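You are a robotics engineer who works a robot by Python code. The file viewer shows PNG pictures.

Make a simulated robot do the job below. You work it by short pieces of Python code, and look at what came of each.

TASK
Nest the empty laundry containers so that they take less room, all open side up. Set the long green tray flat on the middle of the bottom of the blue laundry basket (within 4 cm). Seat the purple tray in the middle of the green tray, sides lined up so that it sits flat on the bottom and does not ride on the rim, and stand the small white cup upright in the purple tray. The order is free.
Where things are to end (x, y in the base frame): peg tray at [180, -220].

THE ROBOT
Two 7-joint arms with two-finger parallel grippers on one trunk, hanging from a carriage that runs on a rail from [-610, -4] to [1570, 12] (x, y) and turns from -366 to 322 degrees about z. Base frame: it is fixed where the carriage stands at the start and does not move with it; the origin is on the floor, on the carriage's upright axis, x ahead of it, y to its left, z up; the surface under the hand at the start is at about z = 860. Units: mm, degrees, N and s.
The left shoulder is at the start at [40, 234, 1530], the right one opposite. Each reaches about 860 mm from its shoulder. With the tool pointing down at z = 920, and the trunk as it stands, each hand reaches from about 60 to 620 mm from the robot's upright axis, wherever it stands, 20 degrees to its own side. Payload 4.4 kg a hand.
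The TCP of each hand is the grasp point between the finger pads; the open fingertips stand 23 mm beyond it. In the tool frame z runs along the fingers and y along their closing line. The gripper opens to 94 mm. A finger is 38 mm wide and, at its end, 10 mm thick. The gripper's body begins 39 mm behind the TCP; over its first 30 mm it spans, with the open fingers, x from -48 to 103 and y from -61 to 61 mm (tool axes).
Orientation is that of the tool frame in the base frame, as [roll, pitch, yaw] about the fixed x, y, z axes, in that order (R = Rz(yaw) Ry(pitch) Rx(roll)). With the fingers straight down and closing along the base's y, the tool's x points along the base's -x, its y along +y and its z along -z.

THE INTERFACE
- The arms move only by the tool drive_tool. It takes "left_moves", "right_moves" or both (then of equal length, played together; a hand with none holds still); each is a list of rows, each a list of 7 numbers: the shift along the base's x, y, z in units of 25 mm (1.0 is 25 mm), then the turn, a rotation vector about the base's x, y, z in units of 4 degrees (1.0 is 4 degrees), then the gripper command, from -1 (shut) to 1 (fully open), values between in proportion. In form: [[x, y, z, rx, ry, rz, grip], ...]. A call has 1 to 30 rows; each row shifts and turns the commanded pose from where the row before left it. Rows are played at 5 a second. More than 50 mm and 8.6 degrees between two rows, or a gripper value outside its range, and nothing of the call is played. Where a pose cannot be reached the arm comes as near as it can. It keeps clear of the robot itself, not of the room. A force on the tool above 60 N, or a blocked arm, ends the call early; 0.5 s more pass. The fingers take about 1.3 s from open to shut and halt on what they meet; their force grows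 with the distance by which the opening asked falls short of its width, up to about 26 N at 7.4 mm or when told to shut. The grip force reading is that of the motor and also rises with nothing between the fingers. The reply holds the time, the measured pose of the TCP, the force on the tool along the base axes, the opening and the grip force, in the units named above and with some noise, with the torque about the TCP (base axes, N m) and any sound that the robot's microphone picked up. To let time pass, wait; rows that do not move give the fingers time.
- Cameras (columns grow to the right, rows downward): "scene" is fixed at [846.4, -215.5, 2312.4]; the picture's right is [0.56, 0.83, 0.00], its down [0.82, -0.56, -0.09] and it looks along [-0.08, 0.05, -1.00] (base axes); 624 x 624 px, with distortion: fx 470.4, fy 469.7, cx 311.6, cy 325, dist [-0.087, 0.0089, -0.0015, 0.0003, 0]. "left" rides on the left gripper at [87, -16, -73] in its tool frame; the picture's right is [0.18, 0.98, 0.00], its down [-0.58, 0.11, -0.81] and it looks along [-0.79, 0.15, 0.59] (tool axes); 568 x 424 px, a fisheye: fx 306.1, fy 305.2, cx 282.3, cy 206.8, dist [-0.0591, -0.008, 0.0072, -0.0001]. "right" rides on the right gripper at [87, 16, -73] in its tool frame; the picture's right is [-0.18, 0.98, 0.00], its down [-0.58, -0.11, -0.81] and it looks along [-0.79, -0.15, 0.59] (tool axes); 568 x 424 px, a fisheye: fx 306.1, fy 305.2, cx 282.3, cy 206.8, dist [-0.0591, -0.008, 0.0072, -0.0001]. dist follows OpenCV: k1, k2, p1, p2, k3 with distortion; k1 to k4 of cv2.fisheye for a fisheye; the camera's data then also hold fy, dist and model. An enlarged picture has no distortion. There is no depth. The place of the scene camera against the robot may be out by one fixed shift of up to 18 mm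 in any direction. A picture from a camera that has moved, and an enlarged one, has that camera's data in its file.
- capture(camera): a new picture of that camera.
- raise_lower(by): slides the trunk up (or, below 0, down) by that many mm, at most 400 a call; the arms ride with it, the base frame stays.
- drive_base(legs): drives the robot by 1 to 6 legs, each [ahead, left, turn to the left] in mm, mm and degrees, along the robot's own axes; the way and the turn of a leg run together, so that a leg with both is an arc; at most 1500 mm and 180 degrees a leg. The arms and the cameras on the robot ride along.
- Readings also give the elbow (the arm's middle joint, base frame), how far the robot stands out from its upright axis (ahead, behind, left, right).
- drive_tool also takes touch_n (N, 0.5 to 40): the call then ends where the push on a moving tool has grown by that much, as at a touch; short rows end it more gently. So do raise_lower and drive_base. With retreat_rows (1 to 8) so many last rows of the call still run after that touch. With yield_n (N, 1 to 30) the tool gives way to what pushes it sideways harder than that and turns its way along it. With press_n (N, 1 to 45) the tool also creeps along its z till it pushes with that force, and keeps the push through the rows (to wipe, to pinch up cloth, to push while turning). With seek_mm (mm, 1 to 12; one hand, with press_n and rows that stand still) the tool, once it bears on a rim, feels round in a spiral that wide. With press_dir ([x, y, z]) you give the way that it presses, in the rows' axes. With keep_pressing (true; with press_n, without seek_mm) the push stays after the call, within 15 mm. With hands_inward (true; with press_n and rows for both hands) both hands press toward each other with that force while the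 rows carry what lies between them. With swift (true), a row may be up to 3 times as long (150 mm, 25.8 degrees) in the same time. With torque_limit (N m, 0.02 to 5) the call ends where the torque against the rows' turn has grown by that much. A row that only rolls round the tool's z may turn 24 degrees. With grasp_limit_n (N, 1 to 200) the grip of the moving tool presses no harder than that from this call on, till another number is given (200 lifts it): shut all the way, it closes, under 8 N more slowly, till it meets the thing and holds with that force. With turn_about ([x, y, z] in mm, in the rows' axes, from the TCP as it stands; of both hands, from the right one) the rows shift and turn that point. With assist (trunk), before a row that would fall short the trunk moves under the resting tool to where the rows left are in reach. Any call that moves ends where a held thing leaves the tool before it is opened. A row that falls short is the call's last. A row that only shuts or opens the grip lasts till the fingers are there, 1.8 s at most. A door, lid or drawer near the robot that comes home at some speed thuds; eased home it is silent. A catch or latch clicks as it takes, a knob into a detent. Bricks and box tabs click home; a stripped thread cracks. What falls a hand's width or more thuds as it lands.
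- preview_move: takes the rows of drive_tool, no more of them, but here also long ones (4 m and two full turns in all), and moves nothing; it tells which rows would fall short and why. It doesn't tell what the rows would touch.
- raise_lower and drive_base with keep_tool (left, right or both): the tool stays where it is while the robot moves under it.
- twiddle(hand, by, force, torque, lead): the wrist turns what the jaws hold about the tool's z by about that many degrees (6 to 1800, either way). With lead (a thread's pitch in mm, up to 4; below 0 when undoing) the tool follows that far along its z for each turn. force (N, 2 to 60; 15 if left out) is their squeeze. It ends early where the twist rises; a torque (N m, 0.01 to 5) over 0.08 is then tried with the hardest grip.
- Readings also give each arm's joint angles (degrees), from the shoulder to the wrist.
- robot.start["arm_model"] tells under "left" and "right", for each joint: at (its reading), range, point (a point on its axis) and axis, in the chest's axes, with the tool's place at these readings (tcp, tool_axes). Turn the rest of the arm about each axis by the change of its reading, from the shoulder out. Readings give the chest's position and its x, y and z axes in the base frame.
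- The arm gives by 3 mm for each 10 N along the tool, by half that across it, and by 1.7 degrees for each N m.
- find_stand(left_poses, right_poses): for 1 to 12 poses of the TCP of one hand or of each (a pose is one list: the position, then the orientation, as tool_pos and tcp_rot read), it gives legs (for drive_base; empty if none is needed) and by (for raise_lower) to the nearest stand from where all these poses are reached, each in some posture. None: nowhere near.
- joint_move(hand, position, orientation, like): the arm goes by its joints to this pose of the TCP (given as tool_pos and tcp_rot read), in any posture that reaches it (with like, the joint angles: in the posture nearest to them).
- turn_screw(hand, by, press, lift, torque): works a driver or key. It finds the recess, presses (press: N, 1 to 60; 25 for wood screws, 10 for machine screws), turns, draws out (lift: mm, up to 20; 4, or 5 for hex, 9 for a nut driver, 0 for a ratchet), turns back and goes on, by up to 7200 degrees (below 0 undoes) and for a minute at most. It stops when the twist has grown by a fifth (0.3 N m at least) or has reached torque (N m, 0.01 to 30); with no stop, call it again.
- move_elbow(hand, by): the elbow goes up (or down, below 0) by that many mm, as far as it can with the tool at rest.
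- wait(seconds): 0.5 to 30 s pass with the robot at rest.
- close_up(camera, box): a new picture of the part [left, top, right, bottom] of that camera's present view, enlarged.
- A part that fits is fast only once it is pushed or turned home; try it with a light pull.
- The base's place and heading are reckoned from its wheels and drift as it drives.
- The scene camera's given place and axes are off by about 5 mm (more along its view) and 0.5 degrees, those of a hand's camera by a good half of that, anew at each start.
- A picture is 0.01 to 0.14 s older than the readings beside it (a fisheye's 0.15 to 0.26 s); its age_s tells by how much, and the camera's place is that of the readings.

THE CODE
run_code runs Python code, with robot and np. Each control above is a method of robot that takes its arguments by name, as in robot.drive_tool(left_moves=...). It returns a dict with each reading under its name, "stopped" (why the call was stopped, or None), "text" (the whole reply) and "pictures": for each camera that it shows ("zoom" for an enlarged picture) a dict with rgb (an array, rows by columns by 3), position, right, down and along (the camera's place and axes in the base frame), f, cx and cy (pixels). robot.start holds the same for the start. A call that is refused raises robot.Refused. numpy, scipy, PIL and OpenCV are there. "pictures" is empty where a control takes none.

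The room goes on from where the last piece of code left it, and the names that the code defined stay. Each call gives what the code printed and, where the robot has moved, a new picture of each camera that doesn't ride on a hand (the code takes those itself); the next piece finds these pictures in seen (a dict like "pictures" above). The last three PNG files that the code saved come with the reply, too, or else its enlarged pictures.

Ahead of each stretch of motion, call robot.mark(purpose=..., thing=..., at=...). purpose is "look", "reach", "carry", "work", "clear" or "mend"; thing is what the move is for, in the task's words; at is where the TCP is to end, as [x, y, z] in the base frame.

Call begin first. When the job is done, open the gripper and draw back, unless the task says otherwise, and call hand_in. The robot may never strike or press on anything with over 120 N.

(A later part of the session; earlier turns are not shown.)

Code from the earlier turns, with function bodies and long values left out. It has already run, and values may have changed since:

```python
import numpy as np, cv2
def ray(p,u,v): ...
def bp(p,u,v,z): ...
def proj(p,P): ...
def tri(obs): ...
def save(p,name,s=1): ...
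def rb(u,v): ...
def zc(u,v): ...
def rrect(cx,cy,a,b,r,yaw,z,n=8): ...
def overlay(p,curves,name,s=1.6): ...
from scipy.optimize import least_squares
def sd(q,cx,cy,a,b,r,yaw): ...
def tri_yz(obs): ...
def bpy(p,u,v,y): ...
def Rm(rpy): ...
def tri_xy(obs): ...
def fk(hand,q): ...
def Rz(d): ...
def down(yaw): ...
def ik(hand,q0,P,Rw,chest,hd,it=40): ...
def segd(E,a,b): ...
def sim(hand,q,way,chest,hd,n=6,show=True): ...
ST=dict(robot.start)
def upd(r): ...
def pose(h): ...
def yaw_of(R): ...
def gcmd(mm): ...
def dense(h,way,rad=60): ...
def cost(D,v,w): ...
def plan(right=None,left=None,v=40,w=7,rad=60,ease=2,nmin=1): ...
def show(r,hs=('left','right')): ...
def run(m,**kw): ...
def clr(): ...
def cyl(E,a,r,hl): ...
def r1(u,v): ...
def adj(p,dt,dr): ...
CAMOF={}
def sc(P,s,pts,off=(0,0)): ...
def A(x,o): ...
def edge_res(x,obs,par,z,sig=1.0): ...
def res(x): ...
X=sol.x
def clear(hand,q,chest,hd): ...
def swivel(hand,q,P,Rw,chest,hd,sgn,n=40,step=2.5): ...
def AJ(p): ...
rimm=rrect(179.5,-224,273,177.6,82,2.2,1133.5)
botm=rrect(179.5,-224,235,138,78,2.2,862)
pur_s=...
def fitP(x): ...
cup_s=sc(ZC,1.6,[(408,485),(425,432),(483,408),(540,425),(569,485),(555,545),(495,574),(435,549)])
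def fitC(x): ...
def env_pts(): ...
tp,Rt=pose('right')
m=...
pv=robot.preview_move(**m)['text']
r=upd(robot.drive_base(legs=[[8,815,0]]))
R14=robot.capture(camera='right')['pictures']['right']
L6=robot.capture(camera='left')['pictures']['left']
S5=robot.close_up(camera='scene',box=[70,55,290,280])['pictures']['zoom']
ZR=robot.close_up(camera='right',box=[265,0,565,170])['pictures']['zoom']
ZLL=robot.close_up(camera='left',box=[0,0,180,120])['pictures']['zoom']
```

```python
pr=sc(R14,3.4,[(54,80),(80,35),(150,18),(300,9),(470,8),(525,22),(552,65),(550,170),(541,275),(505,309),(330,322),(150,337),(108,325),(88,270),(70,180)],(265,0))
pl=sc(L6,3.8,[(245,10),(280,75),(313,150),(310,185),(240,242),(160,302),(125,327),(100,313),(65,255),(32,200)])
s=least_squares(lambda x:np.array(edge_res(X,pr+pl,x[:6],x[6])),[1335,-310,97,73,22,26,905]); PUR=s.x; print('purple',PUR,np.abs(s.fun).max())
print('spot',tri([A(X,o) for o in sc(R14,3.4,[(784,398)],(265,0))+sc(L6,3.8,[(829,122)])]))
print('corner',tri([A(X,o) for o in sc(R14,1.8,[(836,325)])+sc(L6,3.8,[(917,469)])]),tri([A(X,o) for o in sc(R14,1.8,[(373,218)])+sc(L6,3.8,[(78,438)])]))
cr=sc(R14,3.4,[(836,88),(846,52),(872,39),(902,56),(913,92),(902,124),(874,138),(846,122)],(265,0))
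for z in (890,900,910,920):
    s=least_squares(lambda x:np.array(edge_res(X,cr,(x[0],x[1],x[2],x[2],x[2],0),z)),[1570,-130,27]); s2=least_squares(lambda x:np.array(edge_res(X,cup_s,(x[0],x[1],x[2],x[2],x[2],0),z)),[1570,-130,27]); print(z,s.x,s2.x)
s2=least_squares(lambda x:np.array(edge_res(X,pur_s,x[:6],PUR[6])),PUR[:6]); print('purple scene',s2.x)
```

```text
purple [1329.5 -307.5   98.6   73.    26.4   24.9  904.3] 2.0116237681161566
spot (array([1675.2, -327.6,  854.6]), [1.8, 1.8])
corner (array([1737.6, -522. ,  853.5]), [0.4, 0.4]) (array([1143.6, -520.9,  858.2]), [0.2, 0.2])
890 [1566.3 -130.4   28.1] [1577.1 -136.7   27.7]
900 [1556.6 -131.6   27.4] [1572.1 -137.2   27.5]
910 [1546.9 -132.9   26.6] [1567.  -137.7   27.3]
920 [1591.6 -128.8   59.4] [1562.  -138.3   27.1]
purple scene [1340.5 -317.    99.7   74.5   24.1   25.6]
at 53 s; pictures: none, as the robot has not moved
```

```python
_env1=env_pts
def env_pts():
    e=_env1(); zs=np.arange(860,1090,10.); e['bottle']=np.c_[zs*0+1698,zs*0-187,zs]; return e
ch=np.array(ST['chest position'])
wl=[((1625,-150,1215),-90),((1563,-130,1100),-90),((1561,-129,965),-90)]
wr=[((1230,-310,1080),-64.5),((1241,-349,965),-64.8)]
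sim('left',ST['left_joint angles'],[((1765,-225,1260),-89.3)]+wl+[((1561,-129,884),-90)],ch,-89.3)
sim('right',ST['right_joint angles'],[((1212,-265,1206),-64)]+wr+[((1241,-349,886),-64.8)],ch,-89.3)
m=plan(right=[(P,y,gcmd(44)) for P,y in wr],left=[(P,y,gcmd(86)) for P,y in wl],v=36)
pv=robot.preview_move(**m)['text']; print(len(m['right_moves']),pv)
if pv.startswith('every'):
    robot.mark(purpose='reach',thing='purple tray and small white cup',at=[1241,-349,965])
    r=run(m); clr()
    R15=robot.capture(camera='right')['pictures']['right']; CAMOF[id(R15)]='r'
    L7=robot.capture(camera='left')['pictures']['left']; CAMOF[id(L7)]='l'
    overlay(AJ(R15),[rrect(*PUR)],'a.png',1.8)
    overlay(AJ(L7),[rrect(1561,-129,27.5,27.5,27.5,0,898)],'b.png',1.8)
```

```text
(1625, -150, 1215) -90 err 0.5 [   9.   47.  -71.  144.   24. -100.   80.] elbow [1943.  -79. 1347.] {'rim': 1100, 'sill': 765, 'shelf': 116, 'bottle': 104}
(1563, -130, 1100) -90 err 0.0 [  5.  35. -78. 123.  12. -89.  79.] elbow [1880.  -60. 1298.] {'rim': 1031, 'sill': 718, 'shelf': 185, 'bottle': 65}
(1561, -129, 965) -90 err 0.0 [  4.  29. -79.  95.  10. -68.  76.] elbow [1842.  -54. 1277.] {'rim': 1029, 'sill': 720, 'shelf': 244, 'bottle': 46}
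(1561, -129, 884) -90 err 0.0 [  4.  21. -80.  74.  10. -54.  74.] elbow [1797.  -57. 1260.] {'rim': 1029, 'sill': 743, 'shelf': 299, 'bottle': 26}
(1230, -310, 1080) -64.5 err 0.0 [  45.   47. -102.  107.   42.  -61.   51.] elbow [ 968. -228. 1420.] {'rim': 496, 'sill': 185, 'shelf': 67, 'bottle': 386}
(1241, -349, 965) -64.8 err 0.0 [  40.   33. -103.   78.   47.  -47.   42.] elbow [1042. -241. 1363.] {'rim': 510, 'sill': 185, 'shelf': 87, 'bottle': 382}
(1241, -349, 886) -64.8 err 0.0 [  34.   23. -103.   54.   54.  -37.   31.] elbow [1106. -230. 1321.] {'rim': 552, 'sill': 216, 'shelf': 90, 'bottle': 383}
14 left hand would fall short: row 3, 4 (row 3: joint 4 at its end (1 is at the shoulder); short by 34.0 mm and 0.0 degrees; another posture of the arm reaches the last pose; with assist the robot looks for a place from which the rows are in reach)
at 53 s; pictures: scene
```

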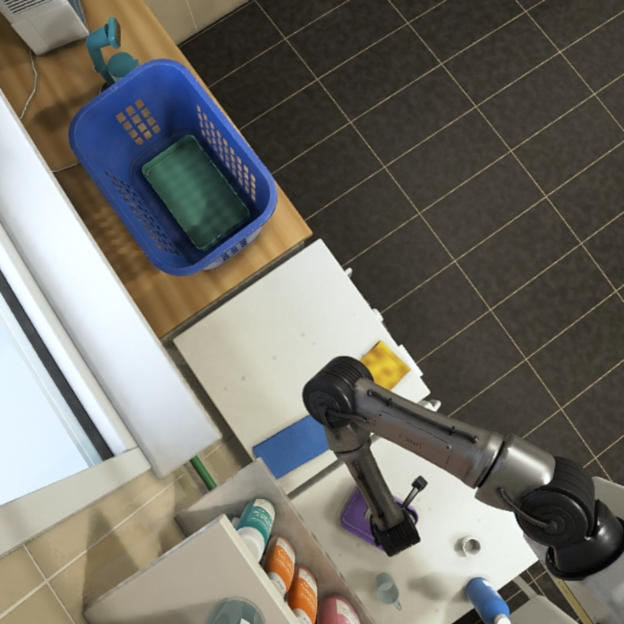

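```python
wl=[((1700,-238,1215),-90),((1595,-205,1165),-90),((1563,-135,1060),-90),((1561,-129,965),-90)]
sim('left',ST['left_joint angles'],[((1765,-225,1260),-89.3)]+wl+[((1561,-129,884),-90)],ch,-89.3)
m=plan(right=[(P,y,gcmd(44)) for P,y in wr],left=[(P,y,gcmd(86)) for P,y in wl],v=36)
pv=robot.preview_move(**m)['text']; print(len(m['right_moves']),pv)
if pv.startswith('every'):
    robot.mark(purpose='reach',thing='purple tray and small white cup',at=[1241,-349,965])
    r=run(m); clr()
    R15=robot.capture(camera='right')['pictures']['right']; CAMOF[id(R15)]='r'
    L7=robot.capture(camera='left')['pictures']['left']; CAMOF[id(L7)]='l'
    overlay(AJ(R15),[rrect(*PUR)],'a.png',1.8)
    overlay(AJ(L7),[rrect(1561,-129,27.5,27.5,27.5,0,898)],'b.png',1.8)
```

```text
(1700, -238, 1215) -90 err 0.0 [  6.  54. -48. 136.  38. -93.  62.] elbow [1979.  -68. 1385.] {'rim': 1171, 'sill': 811, 'shelf': 92, 'bottle': 100}
(1595, -205, 1165) -90 err 0.0 [  5.  37. -60. 130.  22. -99.  67.] elbow [1891.  -68. 1305.] {'rim': 1063, 'sill': 719, 'shelf': 99, 'bottle': 75}
(1563, -135, 1060) -90 err 0.0 [ -3.  32. -68. 115.   9. -84.  70.] elbow [1862.  -18. 1286.] {'rim': 1030, 'sill': 717, 'shelf': 155, 'bottle': 45}
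(1561, -129, 965) -90 err 0.0 [ -3.  27. -69.  95.   7. -69.  68.] elbow [1832.  -17. 1272.] {'rim': 1029, 'sill': 723, 'shelf': 259, 'bottle': 44}
(1561, -129, 884) -90 err 0.0 [ -1.  20. -70.  74.   7. -55.  67.] elbow [1789.  -27. 1257.] {'rim': 1029, 'sill': 743, 'shelf': 316, 'bottle': 37}
14 every row is in reach
t 56.2 stopped: None | base [1454.0, 10.8, -89.3] chest [1451.8, 10.1, 1618.7]
  left [1563.9, -128.5, 964.2] [180.0, 0.0, 89.9] F [-0.1, 0.5, -1.0] T [0.0, -0.01, 0.02] gap 86.5 0.0 
     q [-4.0, 27.2, -68.0, 95.9, 6.5, -69.2, 67.3] elbow [1830.3, -14.7, 1270.8]
  right [1241.6, -347.3, 965.6] [179.9, 0.0, 115.1] F [0.1, -0.5, 0.2] T [0.01, 0.0, 0.0] gap 44.4 0.0 
     q [39.6, 33.4, -101.9, 77.9, 46.2, -48.0, 42.3] elbow [1039.6, -238.2, 1359.9]
   ["left joints allow a turn about the tool's z of: [300.0, -160.0]", "right joints allow a turn about the tool's z of: [200.0, -240.0]"]
  clear left {'rim': 1030, 'sill': 741, 'shelf': 315, 'bottle': 45}
  clear right {'rim': 544, 'sill': 209, 'shelf': 89, 'bottle': 382}
at 56 s; pictures: scene, a.png, b.png
```

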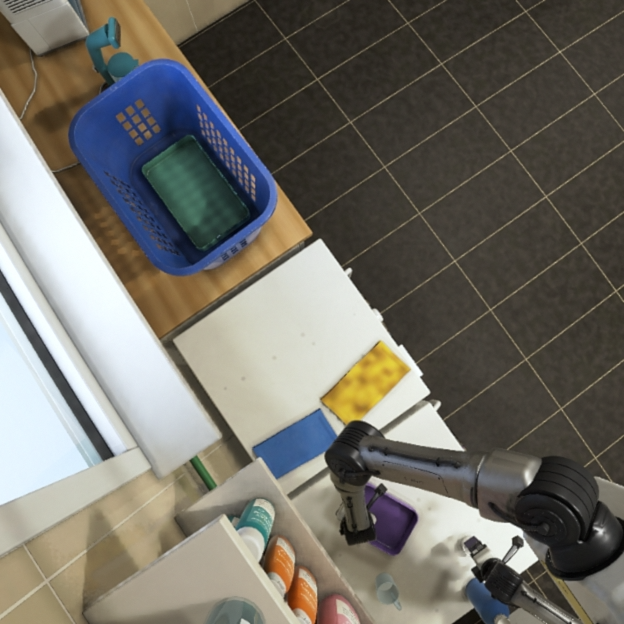

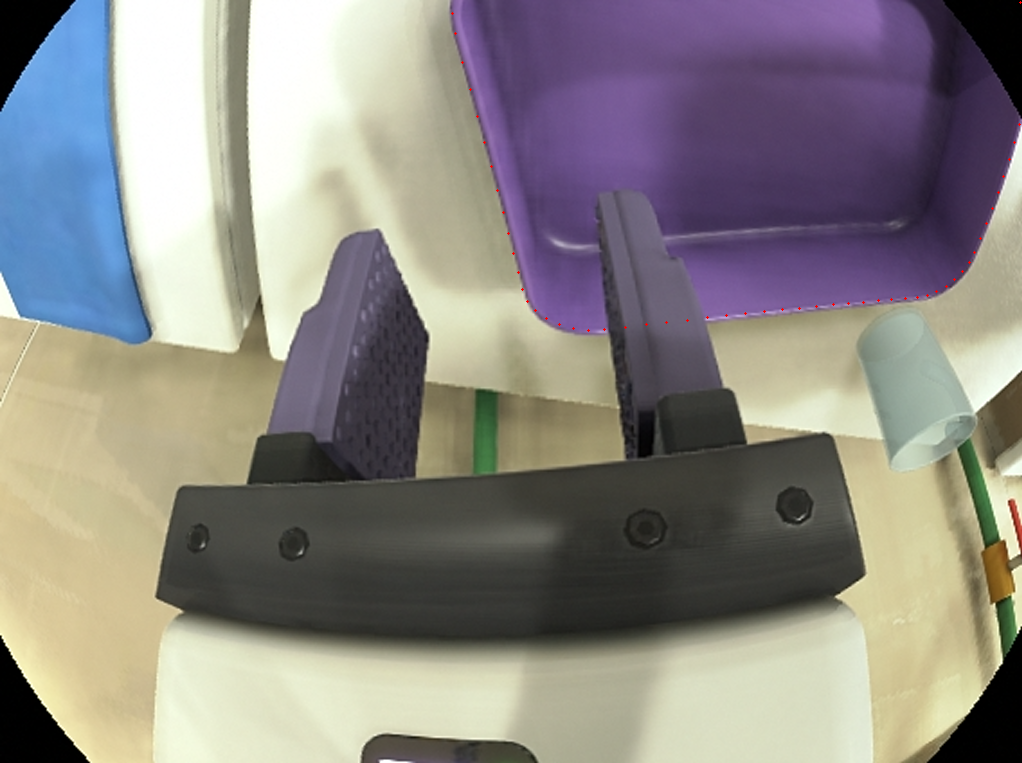

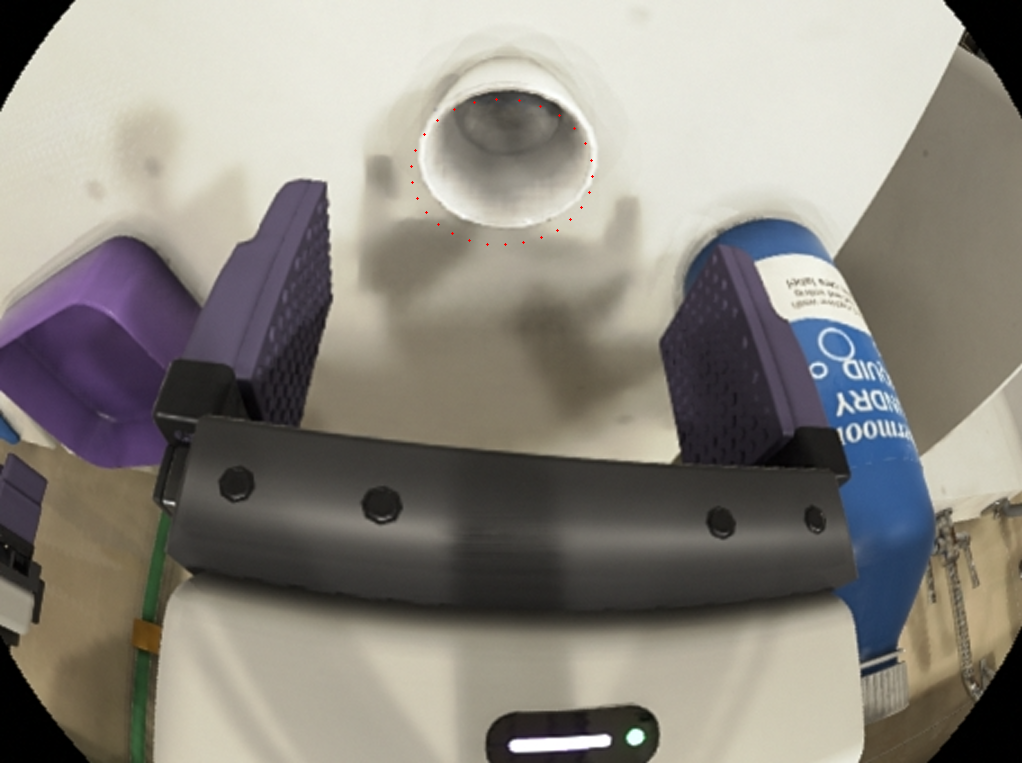

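```python
cl=sc(L7,1.8,[(420,155),(440,111),(505,87),(570,110),(597,160),(570,208),(505,228),(445,207)])
for z in (892,896,900,904):
    s=least_squares(lambda x:np.array(edge_res(X,cl,(x[0],x[1],x[2],x[2],x[2],0),z)),[1561,-129,27]); print(z,s.x,np.abs(s.fun).max())
s=least_squares(lambda x:np.array(edge_res(X,cl+cr,(x[0],x[1],x[2],x[2],x[2],0),x[3])),[1561,-129,27,898]); print(s.x)
print('base front',bp(*A(X,sc(L7,1.8,[(505,57)])[0]),855))
tp,Rt=pose('left')
for u,v in [(326,181),(724,246),(332,298),(661,341)]:
    print([Rt.T@(bp(*(A(X,o) if k else o),tp[2]-23)-tp) for o in sc(L7,1.8,[(u,v)]) for k in (0,1)])
p15=sc(R15,1.8,[(452,15),(478,115),(505,210),(527,297),(548,324),(590,333),(740,320),(850,307),(935,297),(965,275),(1000,190)])
s=least_squares(lambda x:np.array(edge_res(X,p15+pr+pl,x[:6],x[6])),PUR); print(s.x)
s=least_squares(lambda x:np.array(edge_res(X,p15,(x[0],x[1],98.8,73.5,25,x[2]),904)),[1329,-307,25]); print(s.x,s.x[:2]-97.3*np.array([np.cos(np.radians(s.x[2])),np.sin(np.radians(s.x[2]))]))
```

```text
892 [1562.6 -127.    27.1] 0.5666785125053627
896 [1562.2 -124.5   26.4] 0.5512413218786784
900 [1561.7 -122.1   25.7] 0.5358041383179365
904 [1561.3 -119.7   24.9] 0.5203669847698826
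[1563.5 -128.8   27.7  890.8]
base front [1557.4 -104.4  855. ]
[array([ 20.4, -43.2,  23. ]), array([ 21.7, -45.1,  23. ])]
[array([19.4, 49.4, 23. ]), array([20.8, 48.8, 23. ])]
[array([-16.8, -43.2,  23. ]), array([-16.2, -45.1,  23. ])]
[array([-17.9,  47.5,  23. ]), array([-17.2,  47. ,  23. ])]
[1329.7 -307.4   98.4   73.3   25.9   24.9  905.5]
[1331.4 -309.6   25.1] [1243.3 -350.9]
at 56 s; pictures: none, as the robot has not moved
```

```python
m=plan(right=[((1242.7,-350.5,930),-64.9,gcmd(40)),((1242.7,-350.5,887),-64.9,gcmd(28))],left=[((1561,-129,930),-90,gcmd(82)),((1561,-129,884.5),-90,gcmd(74))],v=16,ease=1,rad=15)
r=run(m,touch_n=7); clr()
if not r['stopped']:
    r=run(dict(right_moves=[[0,0,0,0,0,0,-1]]))
    r=run(dict(left_moves=[[0,0,0,0,0,0,-1]]),grasp_limit_n=14)
R16=robot.capture(camera='right')['pictures']['right']; CAMOF[id(R16)]='r'
L8=robot.capture(camera='left')['pictures']['left']; CAMOF[id(L8)]='l'
save(R16,'a.png',1.6); save(L8,'b.png',1.6)
```

```text
t 60.4 stopped: None | base [1454.0, 10.8, -89.3] chest [1451.8, 10.1, 1619.0]
  left [1558.5, -130.3, 886.5] [179.9, 0.0, 89.9] F [-0.5, -1.5, -0.3] T [0.02, 0.03, 0.01] gap 73.7 0.0 
     q [-2.0, 19.9, -68.9, 75.1, 6.2, -56.1, 65.9] elbow [1787.2, -26.1, 1257.8]
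  right [1242.6, -351.8, 887.0] [179.9, -0.1, 115.0] F [-0.5, 0.0, -0.2] T [0.0, 0.05, 0.0] gap 28.2 0.1 
     q [34.6, 22.5, -102.6, 53.6, 53.8, -37.0, 31.5] elbow [1102.9, -232.5, 1319.3]
   ["left joints allow a turn about the tool's z of: [300.0, -160.0]", "right joints allow a turn about the tool's z of: [200.0, -220.0]"]
  clear left {'rim': 1029, 'sill': 760, 'shelf': 315, 'bottle': 39}
  clear right {'rim': 593, 'sill': 263, 'shelf': 111, 'bottle': 382}
t 61.6 stopped: None | base [1454.0, 10.8, -89.3] chest [1451.8, 10.1, 1619.0]
  left [1558.5, -130.2, 886.5] [179.9, 0.0, 89.9] F [0.7, -0.6, -0.2] T [-0.02, -0.03, 0.01] gap 73.7 0.0 
     q [-2.0, 19.9, -68.9, 75.1, 6.2, -56.1, 65.9] elbow [1790.0, -24.8, 1253.3]
  right [1242.6, -351.8, 887.0] [179.9, -0.1, 115.0] F [-0.3, -0.6, 0.6] T [0.03, 0.01, 0.01] gap 2.5 26.0 
     q [34.6, 22.5, -102.6, 53.6, 53.8, -37.0, 31.5] elbow [1102.9, -232.5, 1319.3]
   ["right joints allow a turn about the tool's z of: [200.0, -220.0]"]
t 63.2 stopped: None | base [1454.0, 10.8, -89.3] chest [1451.8, 10.1, 1619.0]
  left [1558.5, -130.2, 886.5] [179.9, 0.0, 89.9] F [0.0, 0.3, 0.0] T [-0.01, 0.02, 0.03] gap 54.4 12.7 
     q [-2.0, 19.9, -68.9, 75.2, 6.2, -56.1, 65.9] elbow [1790.0, -24.8, 1253.3]
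  right [1242.6, -351.8, 887.0] [179.9, -0.1, 115.0] F [0.4, -1.0, -0.4] T [-0.03, 0.01, 0.0] gap 2.5 25.4 
     q [34.6, 22.5, -102.6, 53.6, 53.8, -37.0, 31.5] elbow [1102.9, -232.5, 1319.3]
   ["left joints allow a turn about the tool's z of: [300.0, -160.0]"]
at 63 s; pictures: scene, a.png, b.png
```

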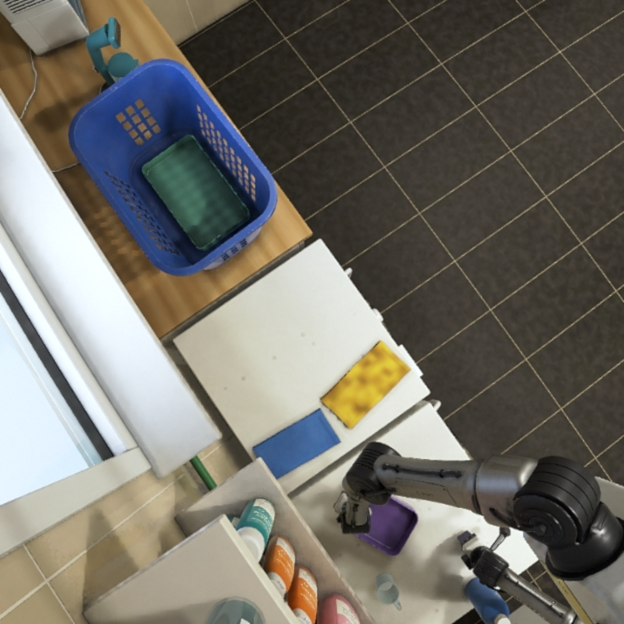

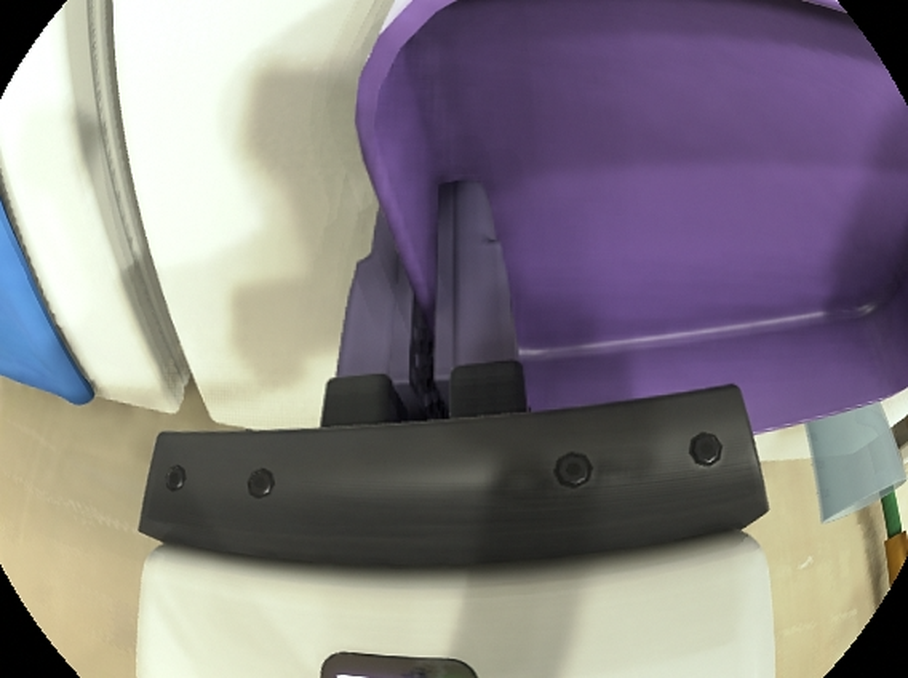

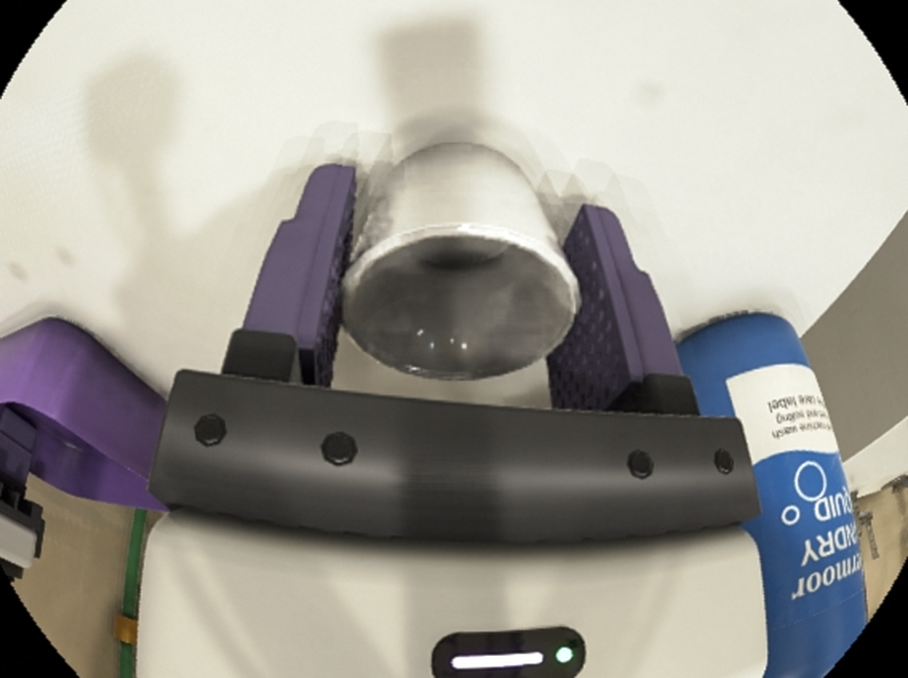

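```python
ch=np.array(ST['chest position'])
wr=[((1242,-348,970),-65.5),((1243,-275,1100),-78),((1255,-225,1210),-87.7)]
wl=[((1558,-131,980),-90),((1565,-175,1100),-90),((1620,-235,1195),-90),((1680,-240,1210),-90)]
qr=sim('right',ST['right_joint angles'],[((1243,-352,887),-65)]+wr,ch,-89.3)
ql=sim('left',ST['left_joint angles'],[((1558,-130,886),-90)]+wl,ch,-89.3)
for Xs in (270,):
    c2=np.array([Xs,2,1619.])
    print(clear('right',qr,c2,-89.3),clear('left',ql,c2,-89.3))
    q2=sim('right',qr,[((Xs-197,-233,1210),-87.7),((82,-215,1050),-87.7),((82,-215,900),-87.7),((82,-215,1150),-87.7),((-20,-230,1220),-87.7)],c2,-89.3)
    q2=sim('left',ql,[((Xs+228,-248,1210),-90),((260,-215,1205),-90),((180,-211,1100),-90),((180,-211,903),-90)],c2,-89.3)
m=plan(right=[(P,y,-1) for P,y in wr],left=[(P,y,-1) for P,y in wl],v=24,ease=3)
pv=robot.preview_move(**m)['text']; print(len(m['right_moves']),pv)
if pv.startswith('every'):
    robot.mark(purpose='carry',thing='purple tray and small white cup',at=[1255,-225,1210])
    r=run(m); clr(); print(r['stands out'])
    R17=robot.capture(camera='right')['pictures']['right']; CAMOF[id(R17)]='r'
    L9=robot.capture(camera='left')['pictures']['left']; CAMOF[id(L9)]='l'
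    save(R17,'a.png',1.6); save(L9,'b.png',1.6)
```

```text
(1242, -348, 970) -65.5 err 0.0 [  40.   34. -102.   79.   46.  -48.   44.] elbow [1038. -242. 1364.] {'rim': 543, 'sill': 206, 'shelf': 86, 'bottle': 382}
(1243, -275, 1100) -78 err 0.0 [ 41.  49. -99. 115.  38. -67.  69.] elbow [ 960. -211. 1412.] {'rim': 495, 'sill': 191, 'shelf': 89, 'bottle': 368}
(1255, -225, 1210) -87.7 err 0.0 [ 43.  54. -95. 138.  39. -83.  87.] elbow [ 935. -200. 1436.] {'rim': 487, 'sill': 195, 'shelf': 100, 'bottle': 368}
(1558, -131, 980) -90 err 0.0 [ -4.  27. -68.  99.   7. -72.  68.] elbow [1834.  -14. 1273.] {'rim': 1026, 'sill': 733, 'shelf': 304, 'bottle': 41}
(1565, -175, 1100) -90 err 0.0 [  0.  32. -64. 120.  14. -91.  67.] elbow [1862.  -41. 1287.] {'rim': 1026, 'sill': 703, 'shelf': 194, 'bottle': 40}
(1620, -235, 1195) -90 err 0.0 [   8.   40.  -54.  133.   29. -101.   65.] elbow [1907.  -82. 1319.] {'rim': 1040, 'sill': 707, 'shelf': 99, 'bottle': 55}
(1680, -240, 1210) -90 err 0.0 [  6.  50. -48. 135.  36. -96.  62.] elbow [1959.  -70. 1364.] {'rim': 1100, 'sill': 744, 'shelf': 91, 'bottle': 93}
(array([-246.4, -208.1, 1436.4]), {'rim': 152, 'sill': 144, 'shelf': 814, 'bottle': 1535}) (array([ 777.3,  -77.9, 1363.7]), {'rim': 77, 'sill': 129, 'shelf': 286, 'bottle': 864})
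(82, -215, 1050) -87.7 err 0.0 [  31.   45. -100.  112.   26.  -66.   85.] elbow [-203. -189. 1370.] {'rim': 102, 'sill': 147, 'shelf': 815, 'bottle': 1515}
(82, -215, 900) -87.7 err 0.0 [  24.   31. -102.   78.   25.  -46.   81.] elbow [-128. -176. 1309.] {'rim': 33, 'sill': 186, 'shelf': 834, 'bottle': 1514}
(82, -215, 1150) -87.7 err 0.0 [ 37.  50. -98. 130.  31. -78.  87.] elbow [-231. -198. 1406.] {'rim': 50, 'sill': 163, 'shelf': 813, 'bottle': 1514}
(-20, -230, 1220) -87.7 err 0.0 [ 44.  72. -96. 139.  41. -71.  75.] elbow [-308. -145. 1511.] {'rim': 99, 'sill': 147, 'shelf': 828, 'bottle': 1537}
(260, -215, 1205) -90 err 0.0 [  12.   12.  -68.  122.   17. -115.   74.] elbow [ 554. -122. 1257.] {'rim': 74, 'sill': 135, 'shelf': 298, 'bottle': 886}
(180, -211, 1100) -90 err 0.0 [ 11.   3. -73.  97.  11. -97.  74.] elbow [ 492. -114. 1252.] {'rim': 51, 'sill': 163, 'shelf': 429, 'bottle': 1062}
(180, -211, 903) -90 err 0.0 [ 11.  -8. -75.  48.  10. -59.  69.] elbow [ 423. -113. 1260.] {'rim': 35, 'sill': 187, 'shelf': 472, 'bottle': 1113}
20 every row is in reach
t 67.7 stopped: None | base [1454.0, 10.8, -89.3] chest [1453.3, 10.7, 1620.0]
  left [1679.9, -239.3, 1210.8] [179.9, 0.1, 90.4] F [-0.2, -0.7, -1.4] T [-0.01, -0.04, 0.01] gap 54.4 11.9 
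     q [5.9, 50.0, -48.8, 135.3, 35.5, -95.7, 62.5] elbow [1957.4, -71.0, 1366.5]
  right [1254.8, -225.7, 1210.9] [-179.6, 0.3, 92.5] F [0.5, 0.5, -0.6] T [0.0, 0.06, 0.0] gap 2.5 25.8 
     q [41.9, 54.0, -94.6, 137.7, 38.1, -83.7, 86.4] elbow [937.4, -197.3, 1435.4]
   ["left joints allow a turn about the tool's z of: [280.0, -160.0]", "right joints allow a turn about the tool's z of: [180.0, -290.0]"]
  clear left {'rim': 1152, 'sill': 792, 'shelf': 91, 'bottle': 95}
  clear right {'rim': 488, 'sill': 203, 'shelf': 107, 'bottle': 381}
[304.0, 94.0, 586.0, 587.0]
at 68 s; pictures: scene, a.png, b.png
```

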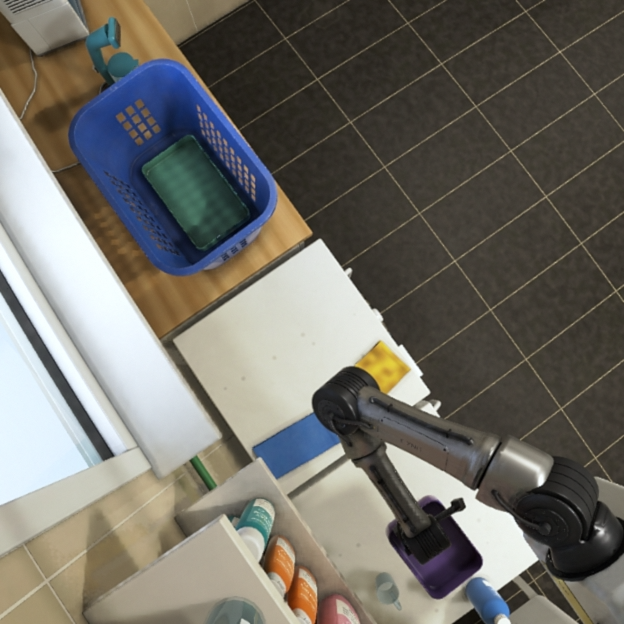

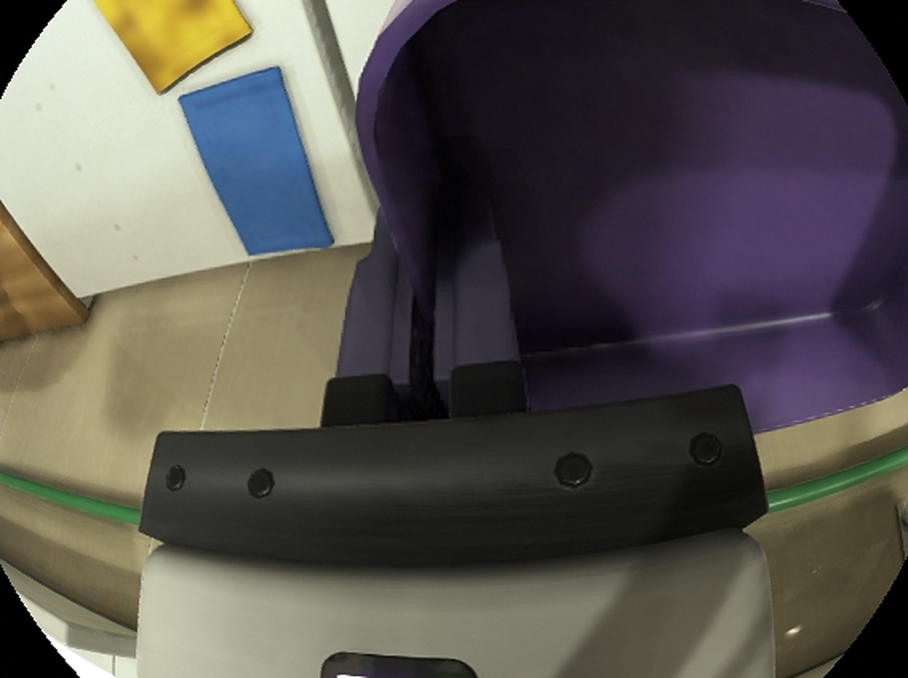

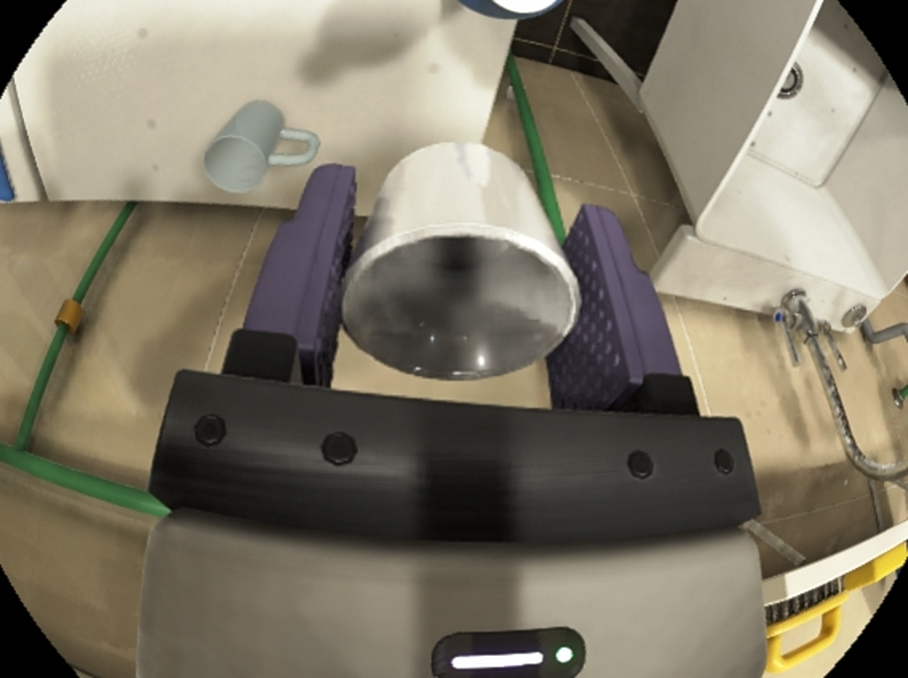

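```python
robot.mark(purpose='carry',thing='purple tray and small white cup',at=[72,-233,1211])
r=upd(robot.drive_base(legs=[[-6,-1183,0]])); show(r); clr()
R18=robot.capture(camera='right')['pictures']['right']; CAMOF[id(R18)]='r'
L10=robot.capture(camera='left')['pictures']['left']; CAMOF[id(L10)]='l'
S6=robot.close_up(camera='scene',box=[70,55,290,280])['pictures']['zoom']; CAMOF[id(S6)]='s'
gm=rrect(178.5,-211,171,100,22,2.2,905)
tp,Rt=pose('right'); pc=tp+Rt[:,1]*97.3
overlay(AJ(R18),[rimm,gm,rrect(pc[0],pc[1],98.6,73.3,25,yaw_of(Rt)+90,tp[2]+18)],'a.png',1.8)
overlay(AJ(L10),[rimm,gm,rrect(pc[0],pc[1],98.6,73.3,25,yaw_of(Rt)+90,tp[2]+18)],'b.png',1.8)
overlay(AJ(S6),[rimm,gm,rrect(pc[0],pc[1],98.6,73.3,25,yaw_of(Rt)+90,tp[2]+18)],'c.png')
```

```text
t 73.7 stopped: None | base [282.5, 0.5, -90.2] chest [283.9, 2.3, 1620.4]
  left [508.7, -250.7, 1208.5] [179.9, 0.0, 89.6] F [0.4, -0.2, -1.1] T [0.02, 0.0, -0.01] gap 54.4 12.6 
     q [5.8, 49.9, -48.9, 135.2, 35.4, -95.7, 62.5] elbow [788.0, -85.0, 1364.3]
  right [84.0, -229.2, 1211.5] [-179.5, 0.4, 91.6] F [0.4, 0.5, -1.0] T [0.02, 0.09, -0.01] gap 2.5 26.2 
     q [41.8, 54.0, -94.6, 137.7, 38.1, -83.7, 86.4] elbow [-233.3, -200.8, 1435.9]
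  clear left {'rim': 78, 'sill': 126, 'shelf': 273, 'bottle': 852}
  clear right {'rim': 160, 'sill': 149, 'shelf': 805, 'bottle': 1525}
at 74 s; pictures: scene, a.png, b.png, c.png
```

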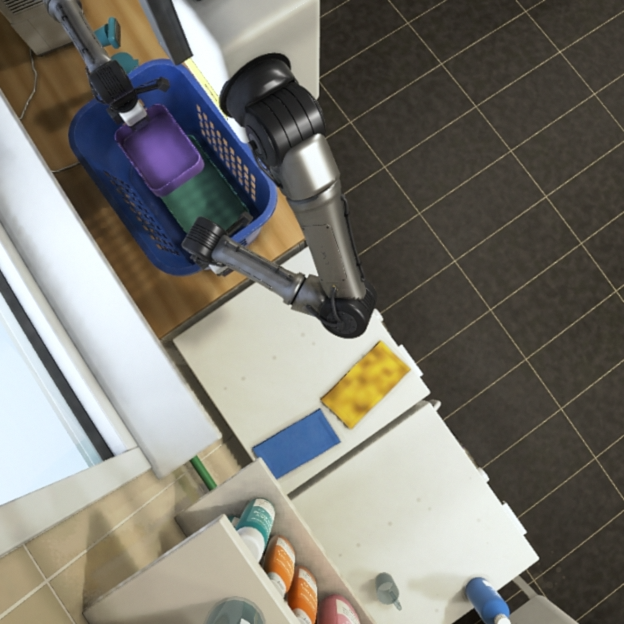

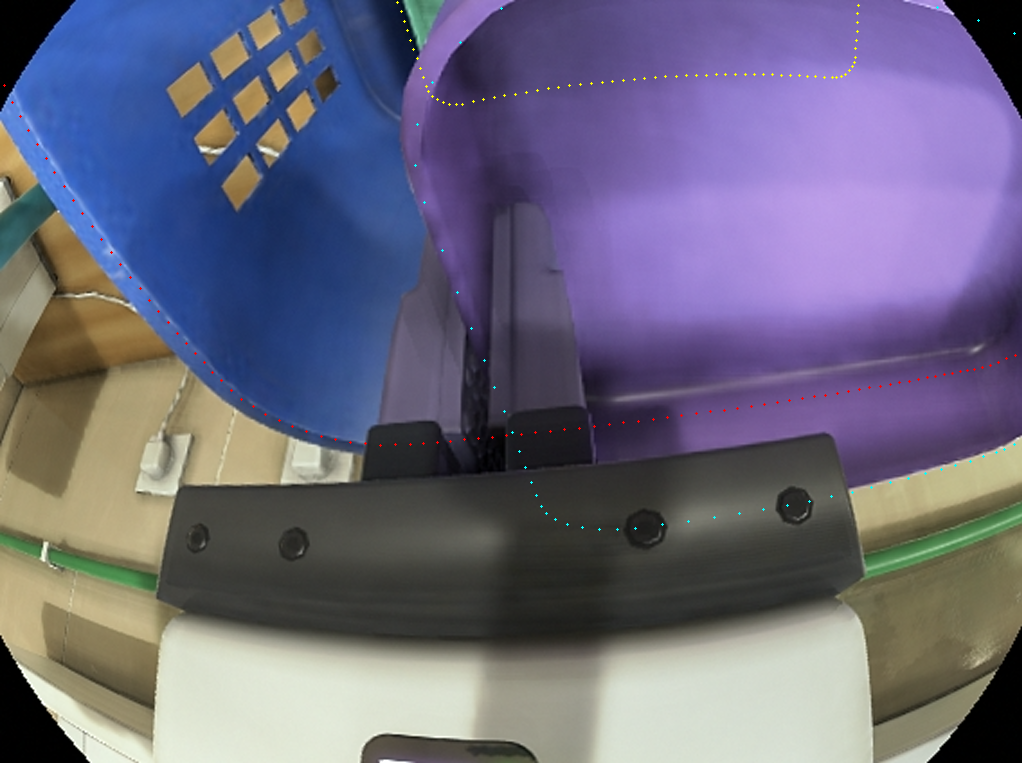

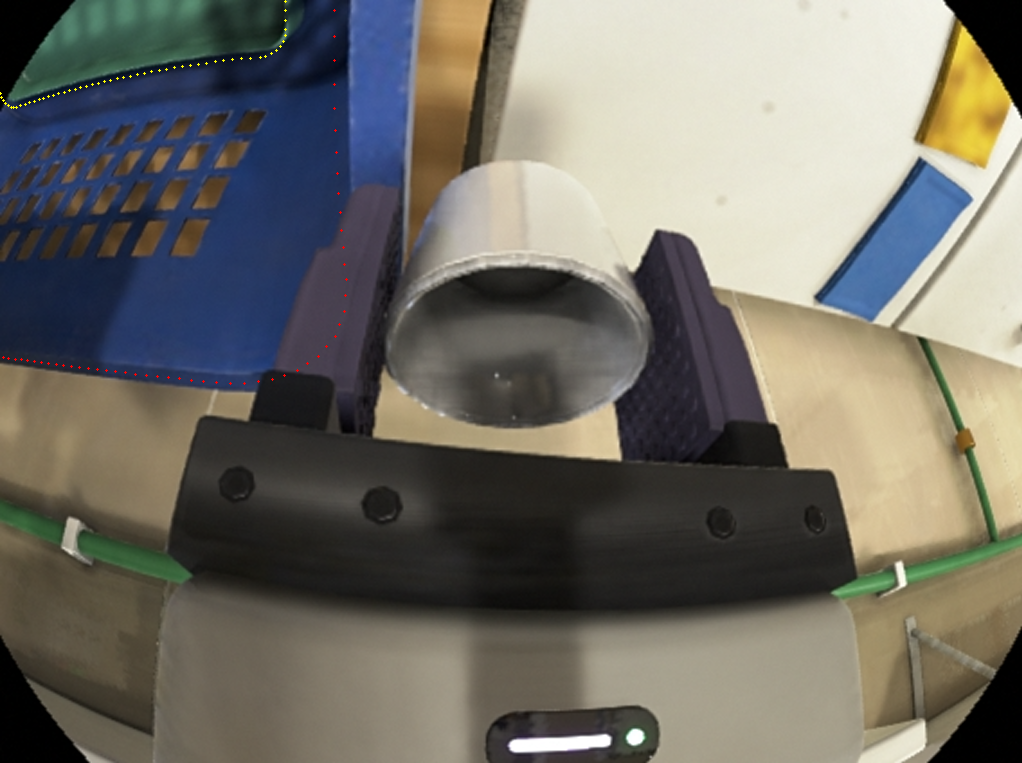

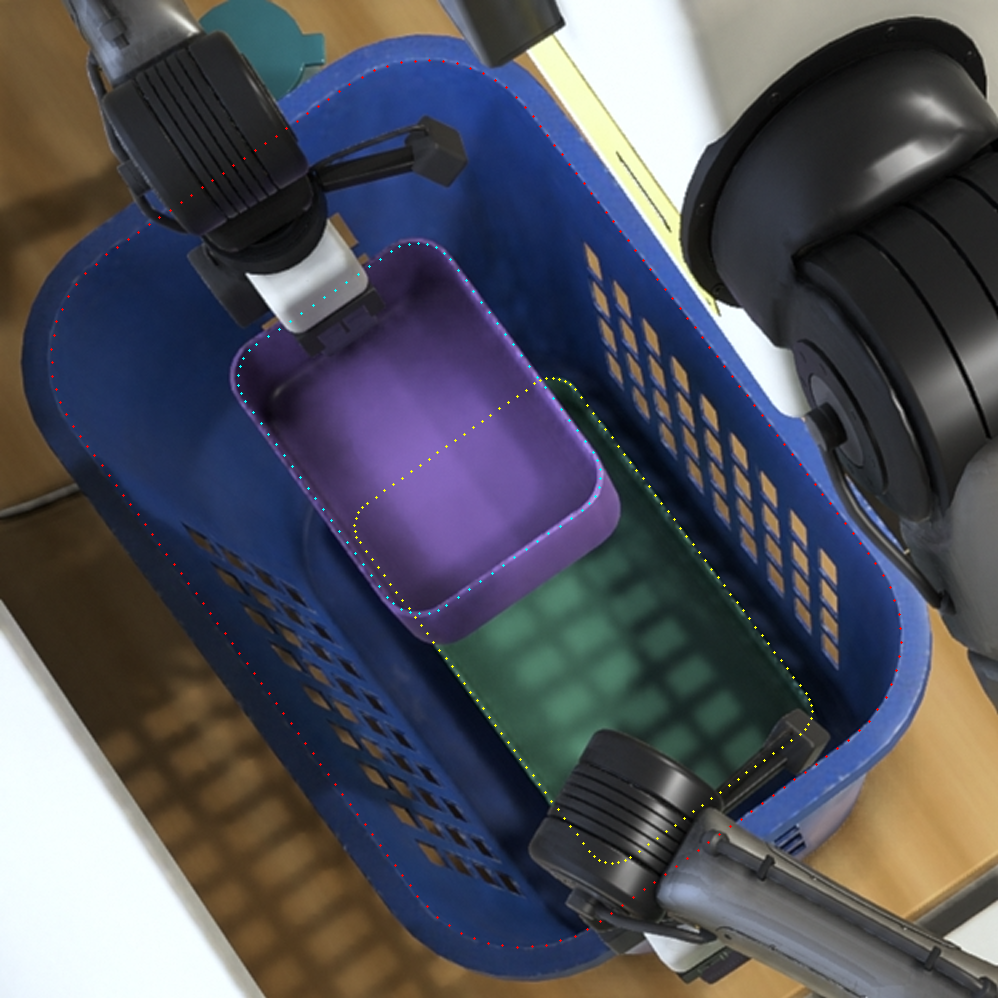

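```python
robot.mark(purpose='carry',thing='purple tray',at=[84,-213,902])
m=plan(right=[((84,-214,1090),-87.8,-1),((84,-213.5,955),-87.8,-1)],v=26,ease=3)
pv=robot.preview_move(**m)['text']; print(len(m['right_moves']),pv)
r=run(m); clr()
R19=robot.capture(camera='right')['pictures']['right']; CAMOF[id(R19)]='r'
L11=robot.capture(camera='left')['pictures']['left']; CAMOF[id(L11)]='l'
S7=robot.close_up(camera='scene',box=[130,125,260,255])['pictures']['zoom']; CAMOF[id(S7)]='s'
tp,Rt=pose('right'); pc=tp+Rt[:,1]*97.3; pm=rrect(pc[0],pc[1],98.6,73.3,25,yaw_of(Rt)+90,tp[2]+18)
overlay(AJ(R19),[rimm,gm],'a.png',1.8)
overlay(AJ(L11),[rimm,gm,pm],'b.png',1.8)
overlay(AJ(S7),[rimm,gm,pm],'c.png')
```

```text
13 every row is in reach
t 76.7 stopped: None | base [282.3, 0.5, -90.2] chest [283.6, 2.3, 1620.0]
  left [508.3, -250.6, 1208.4] [179.9, 0.0, 89.6] F [-0.2, -0.4, -0.7] T [0.03, -0.03, 0.01] gap 54.4 12.4 
     q [5.9, 49.9, -48.9, 135.3, 35.5, -95.8, 62.5] elbow [788.0, -85.0, 1364.3]
  right [84.0, -215.0, 954.9] [180.0, 0.1, 92.2] F [-0.1, 0.1, -0.1] T [-0.05, 0.05, 0.0] gap 2.5 25.7 
     q [25.8, 38.0, -99.4, 91.6, 24.8, -53.3, 80.1] elbow [-158.0, -169.7, 1331.2]
   ["right joints allow a turn about the tool's z of: [180.0, -290.0]"]
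  clear left {'rim': 78, 'sill': 126, 'shelf': 273, 'bottle': 852}
  clear right {'rim': 58, 'sill': 205, 'shelf': 853, 'bottle': 1514}
at 77 s; pictures: scene, a.png, b.png, c.png
```

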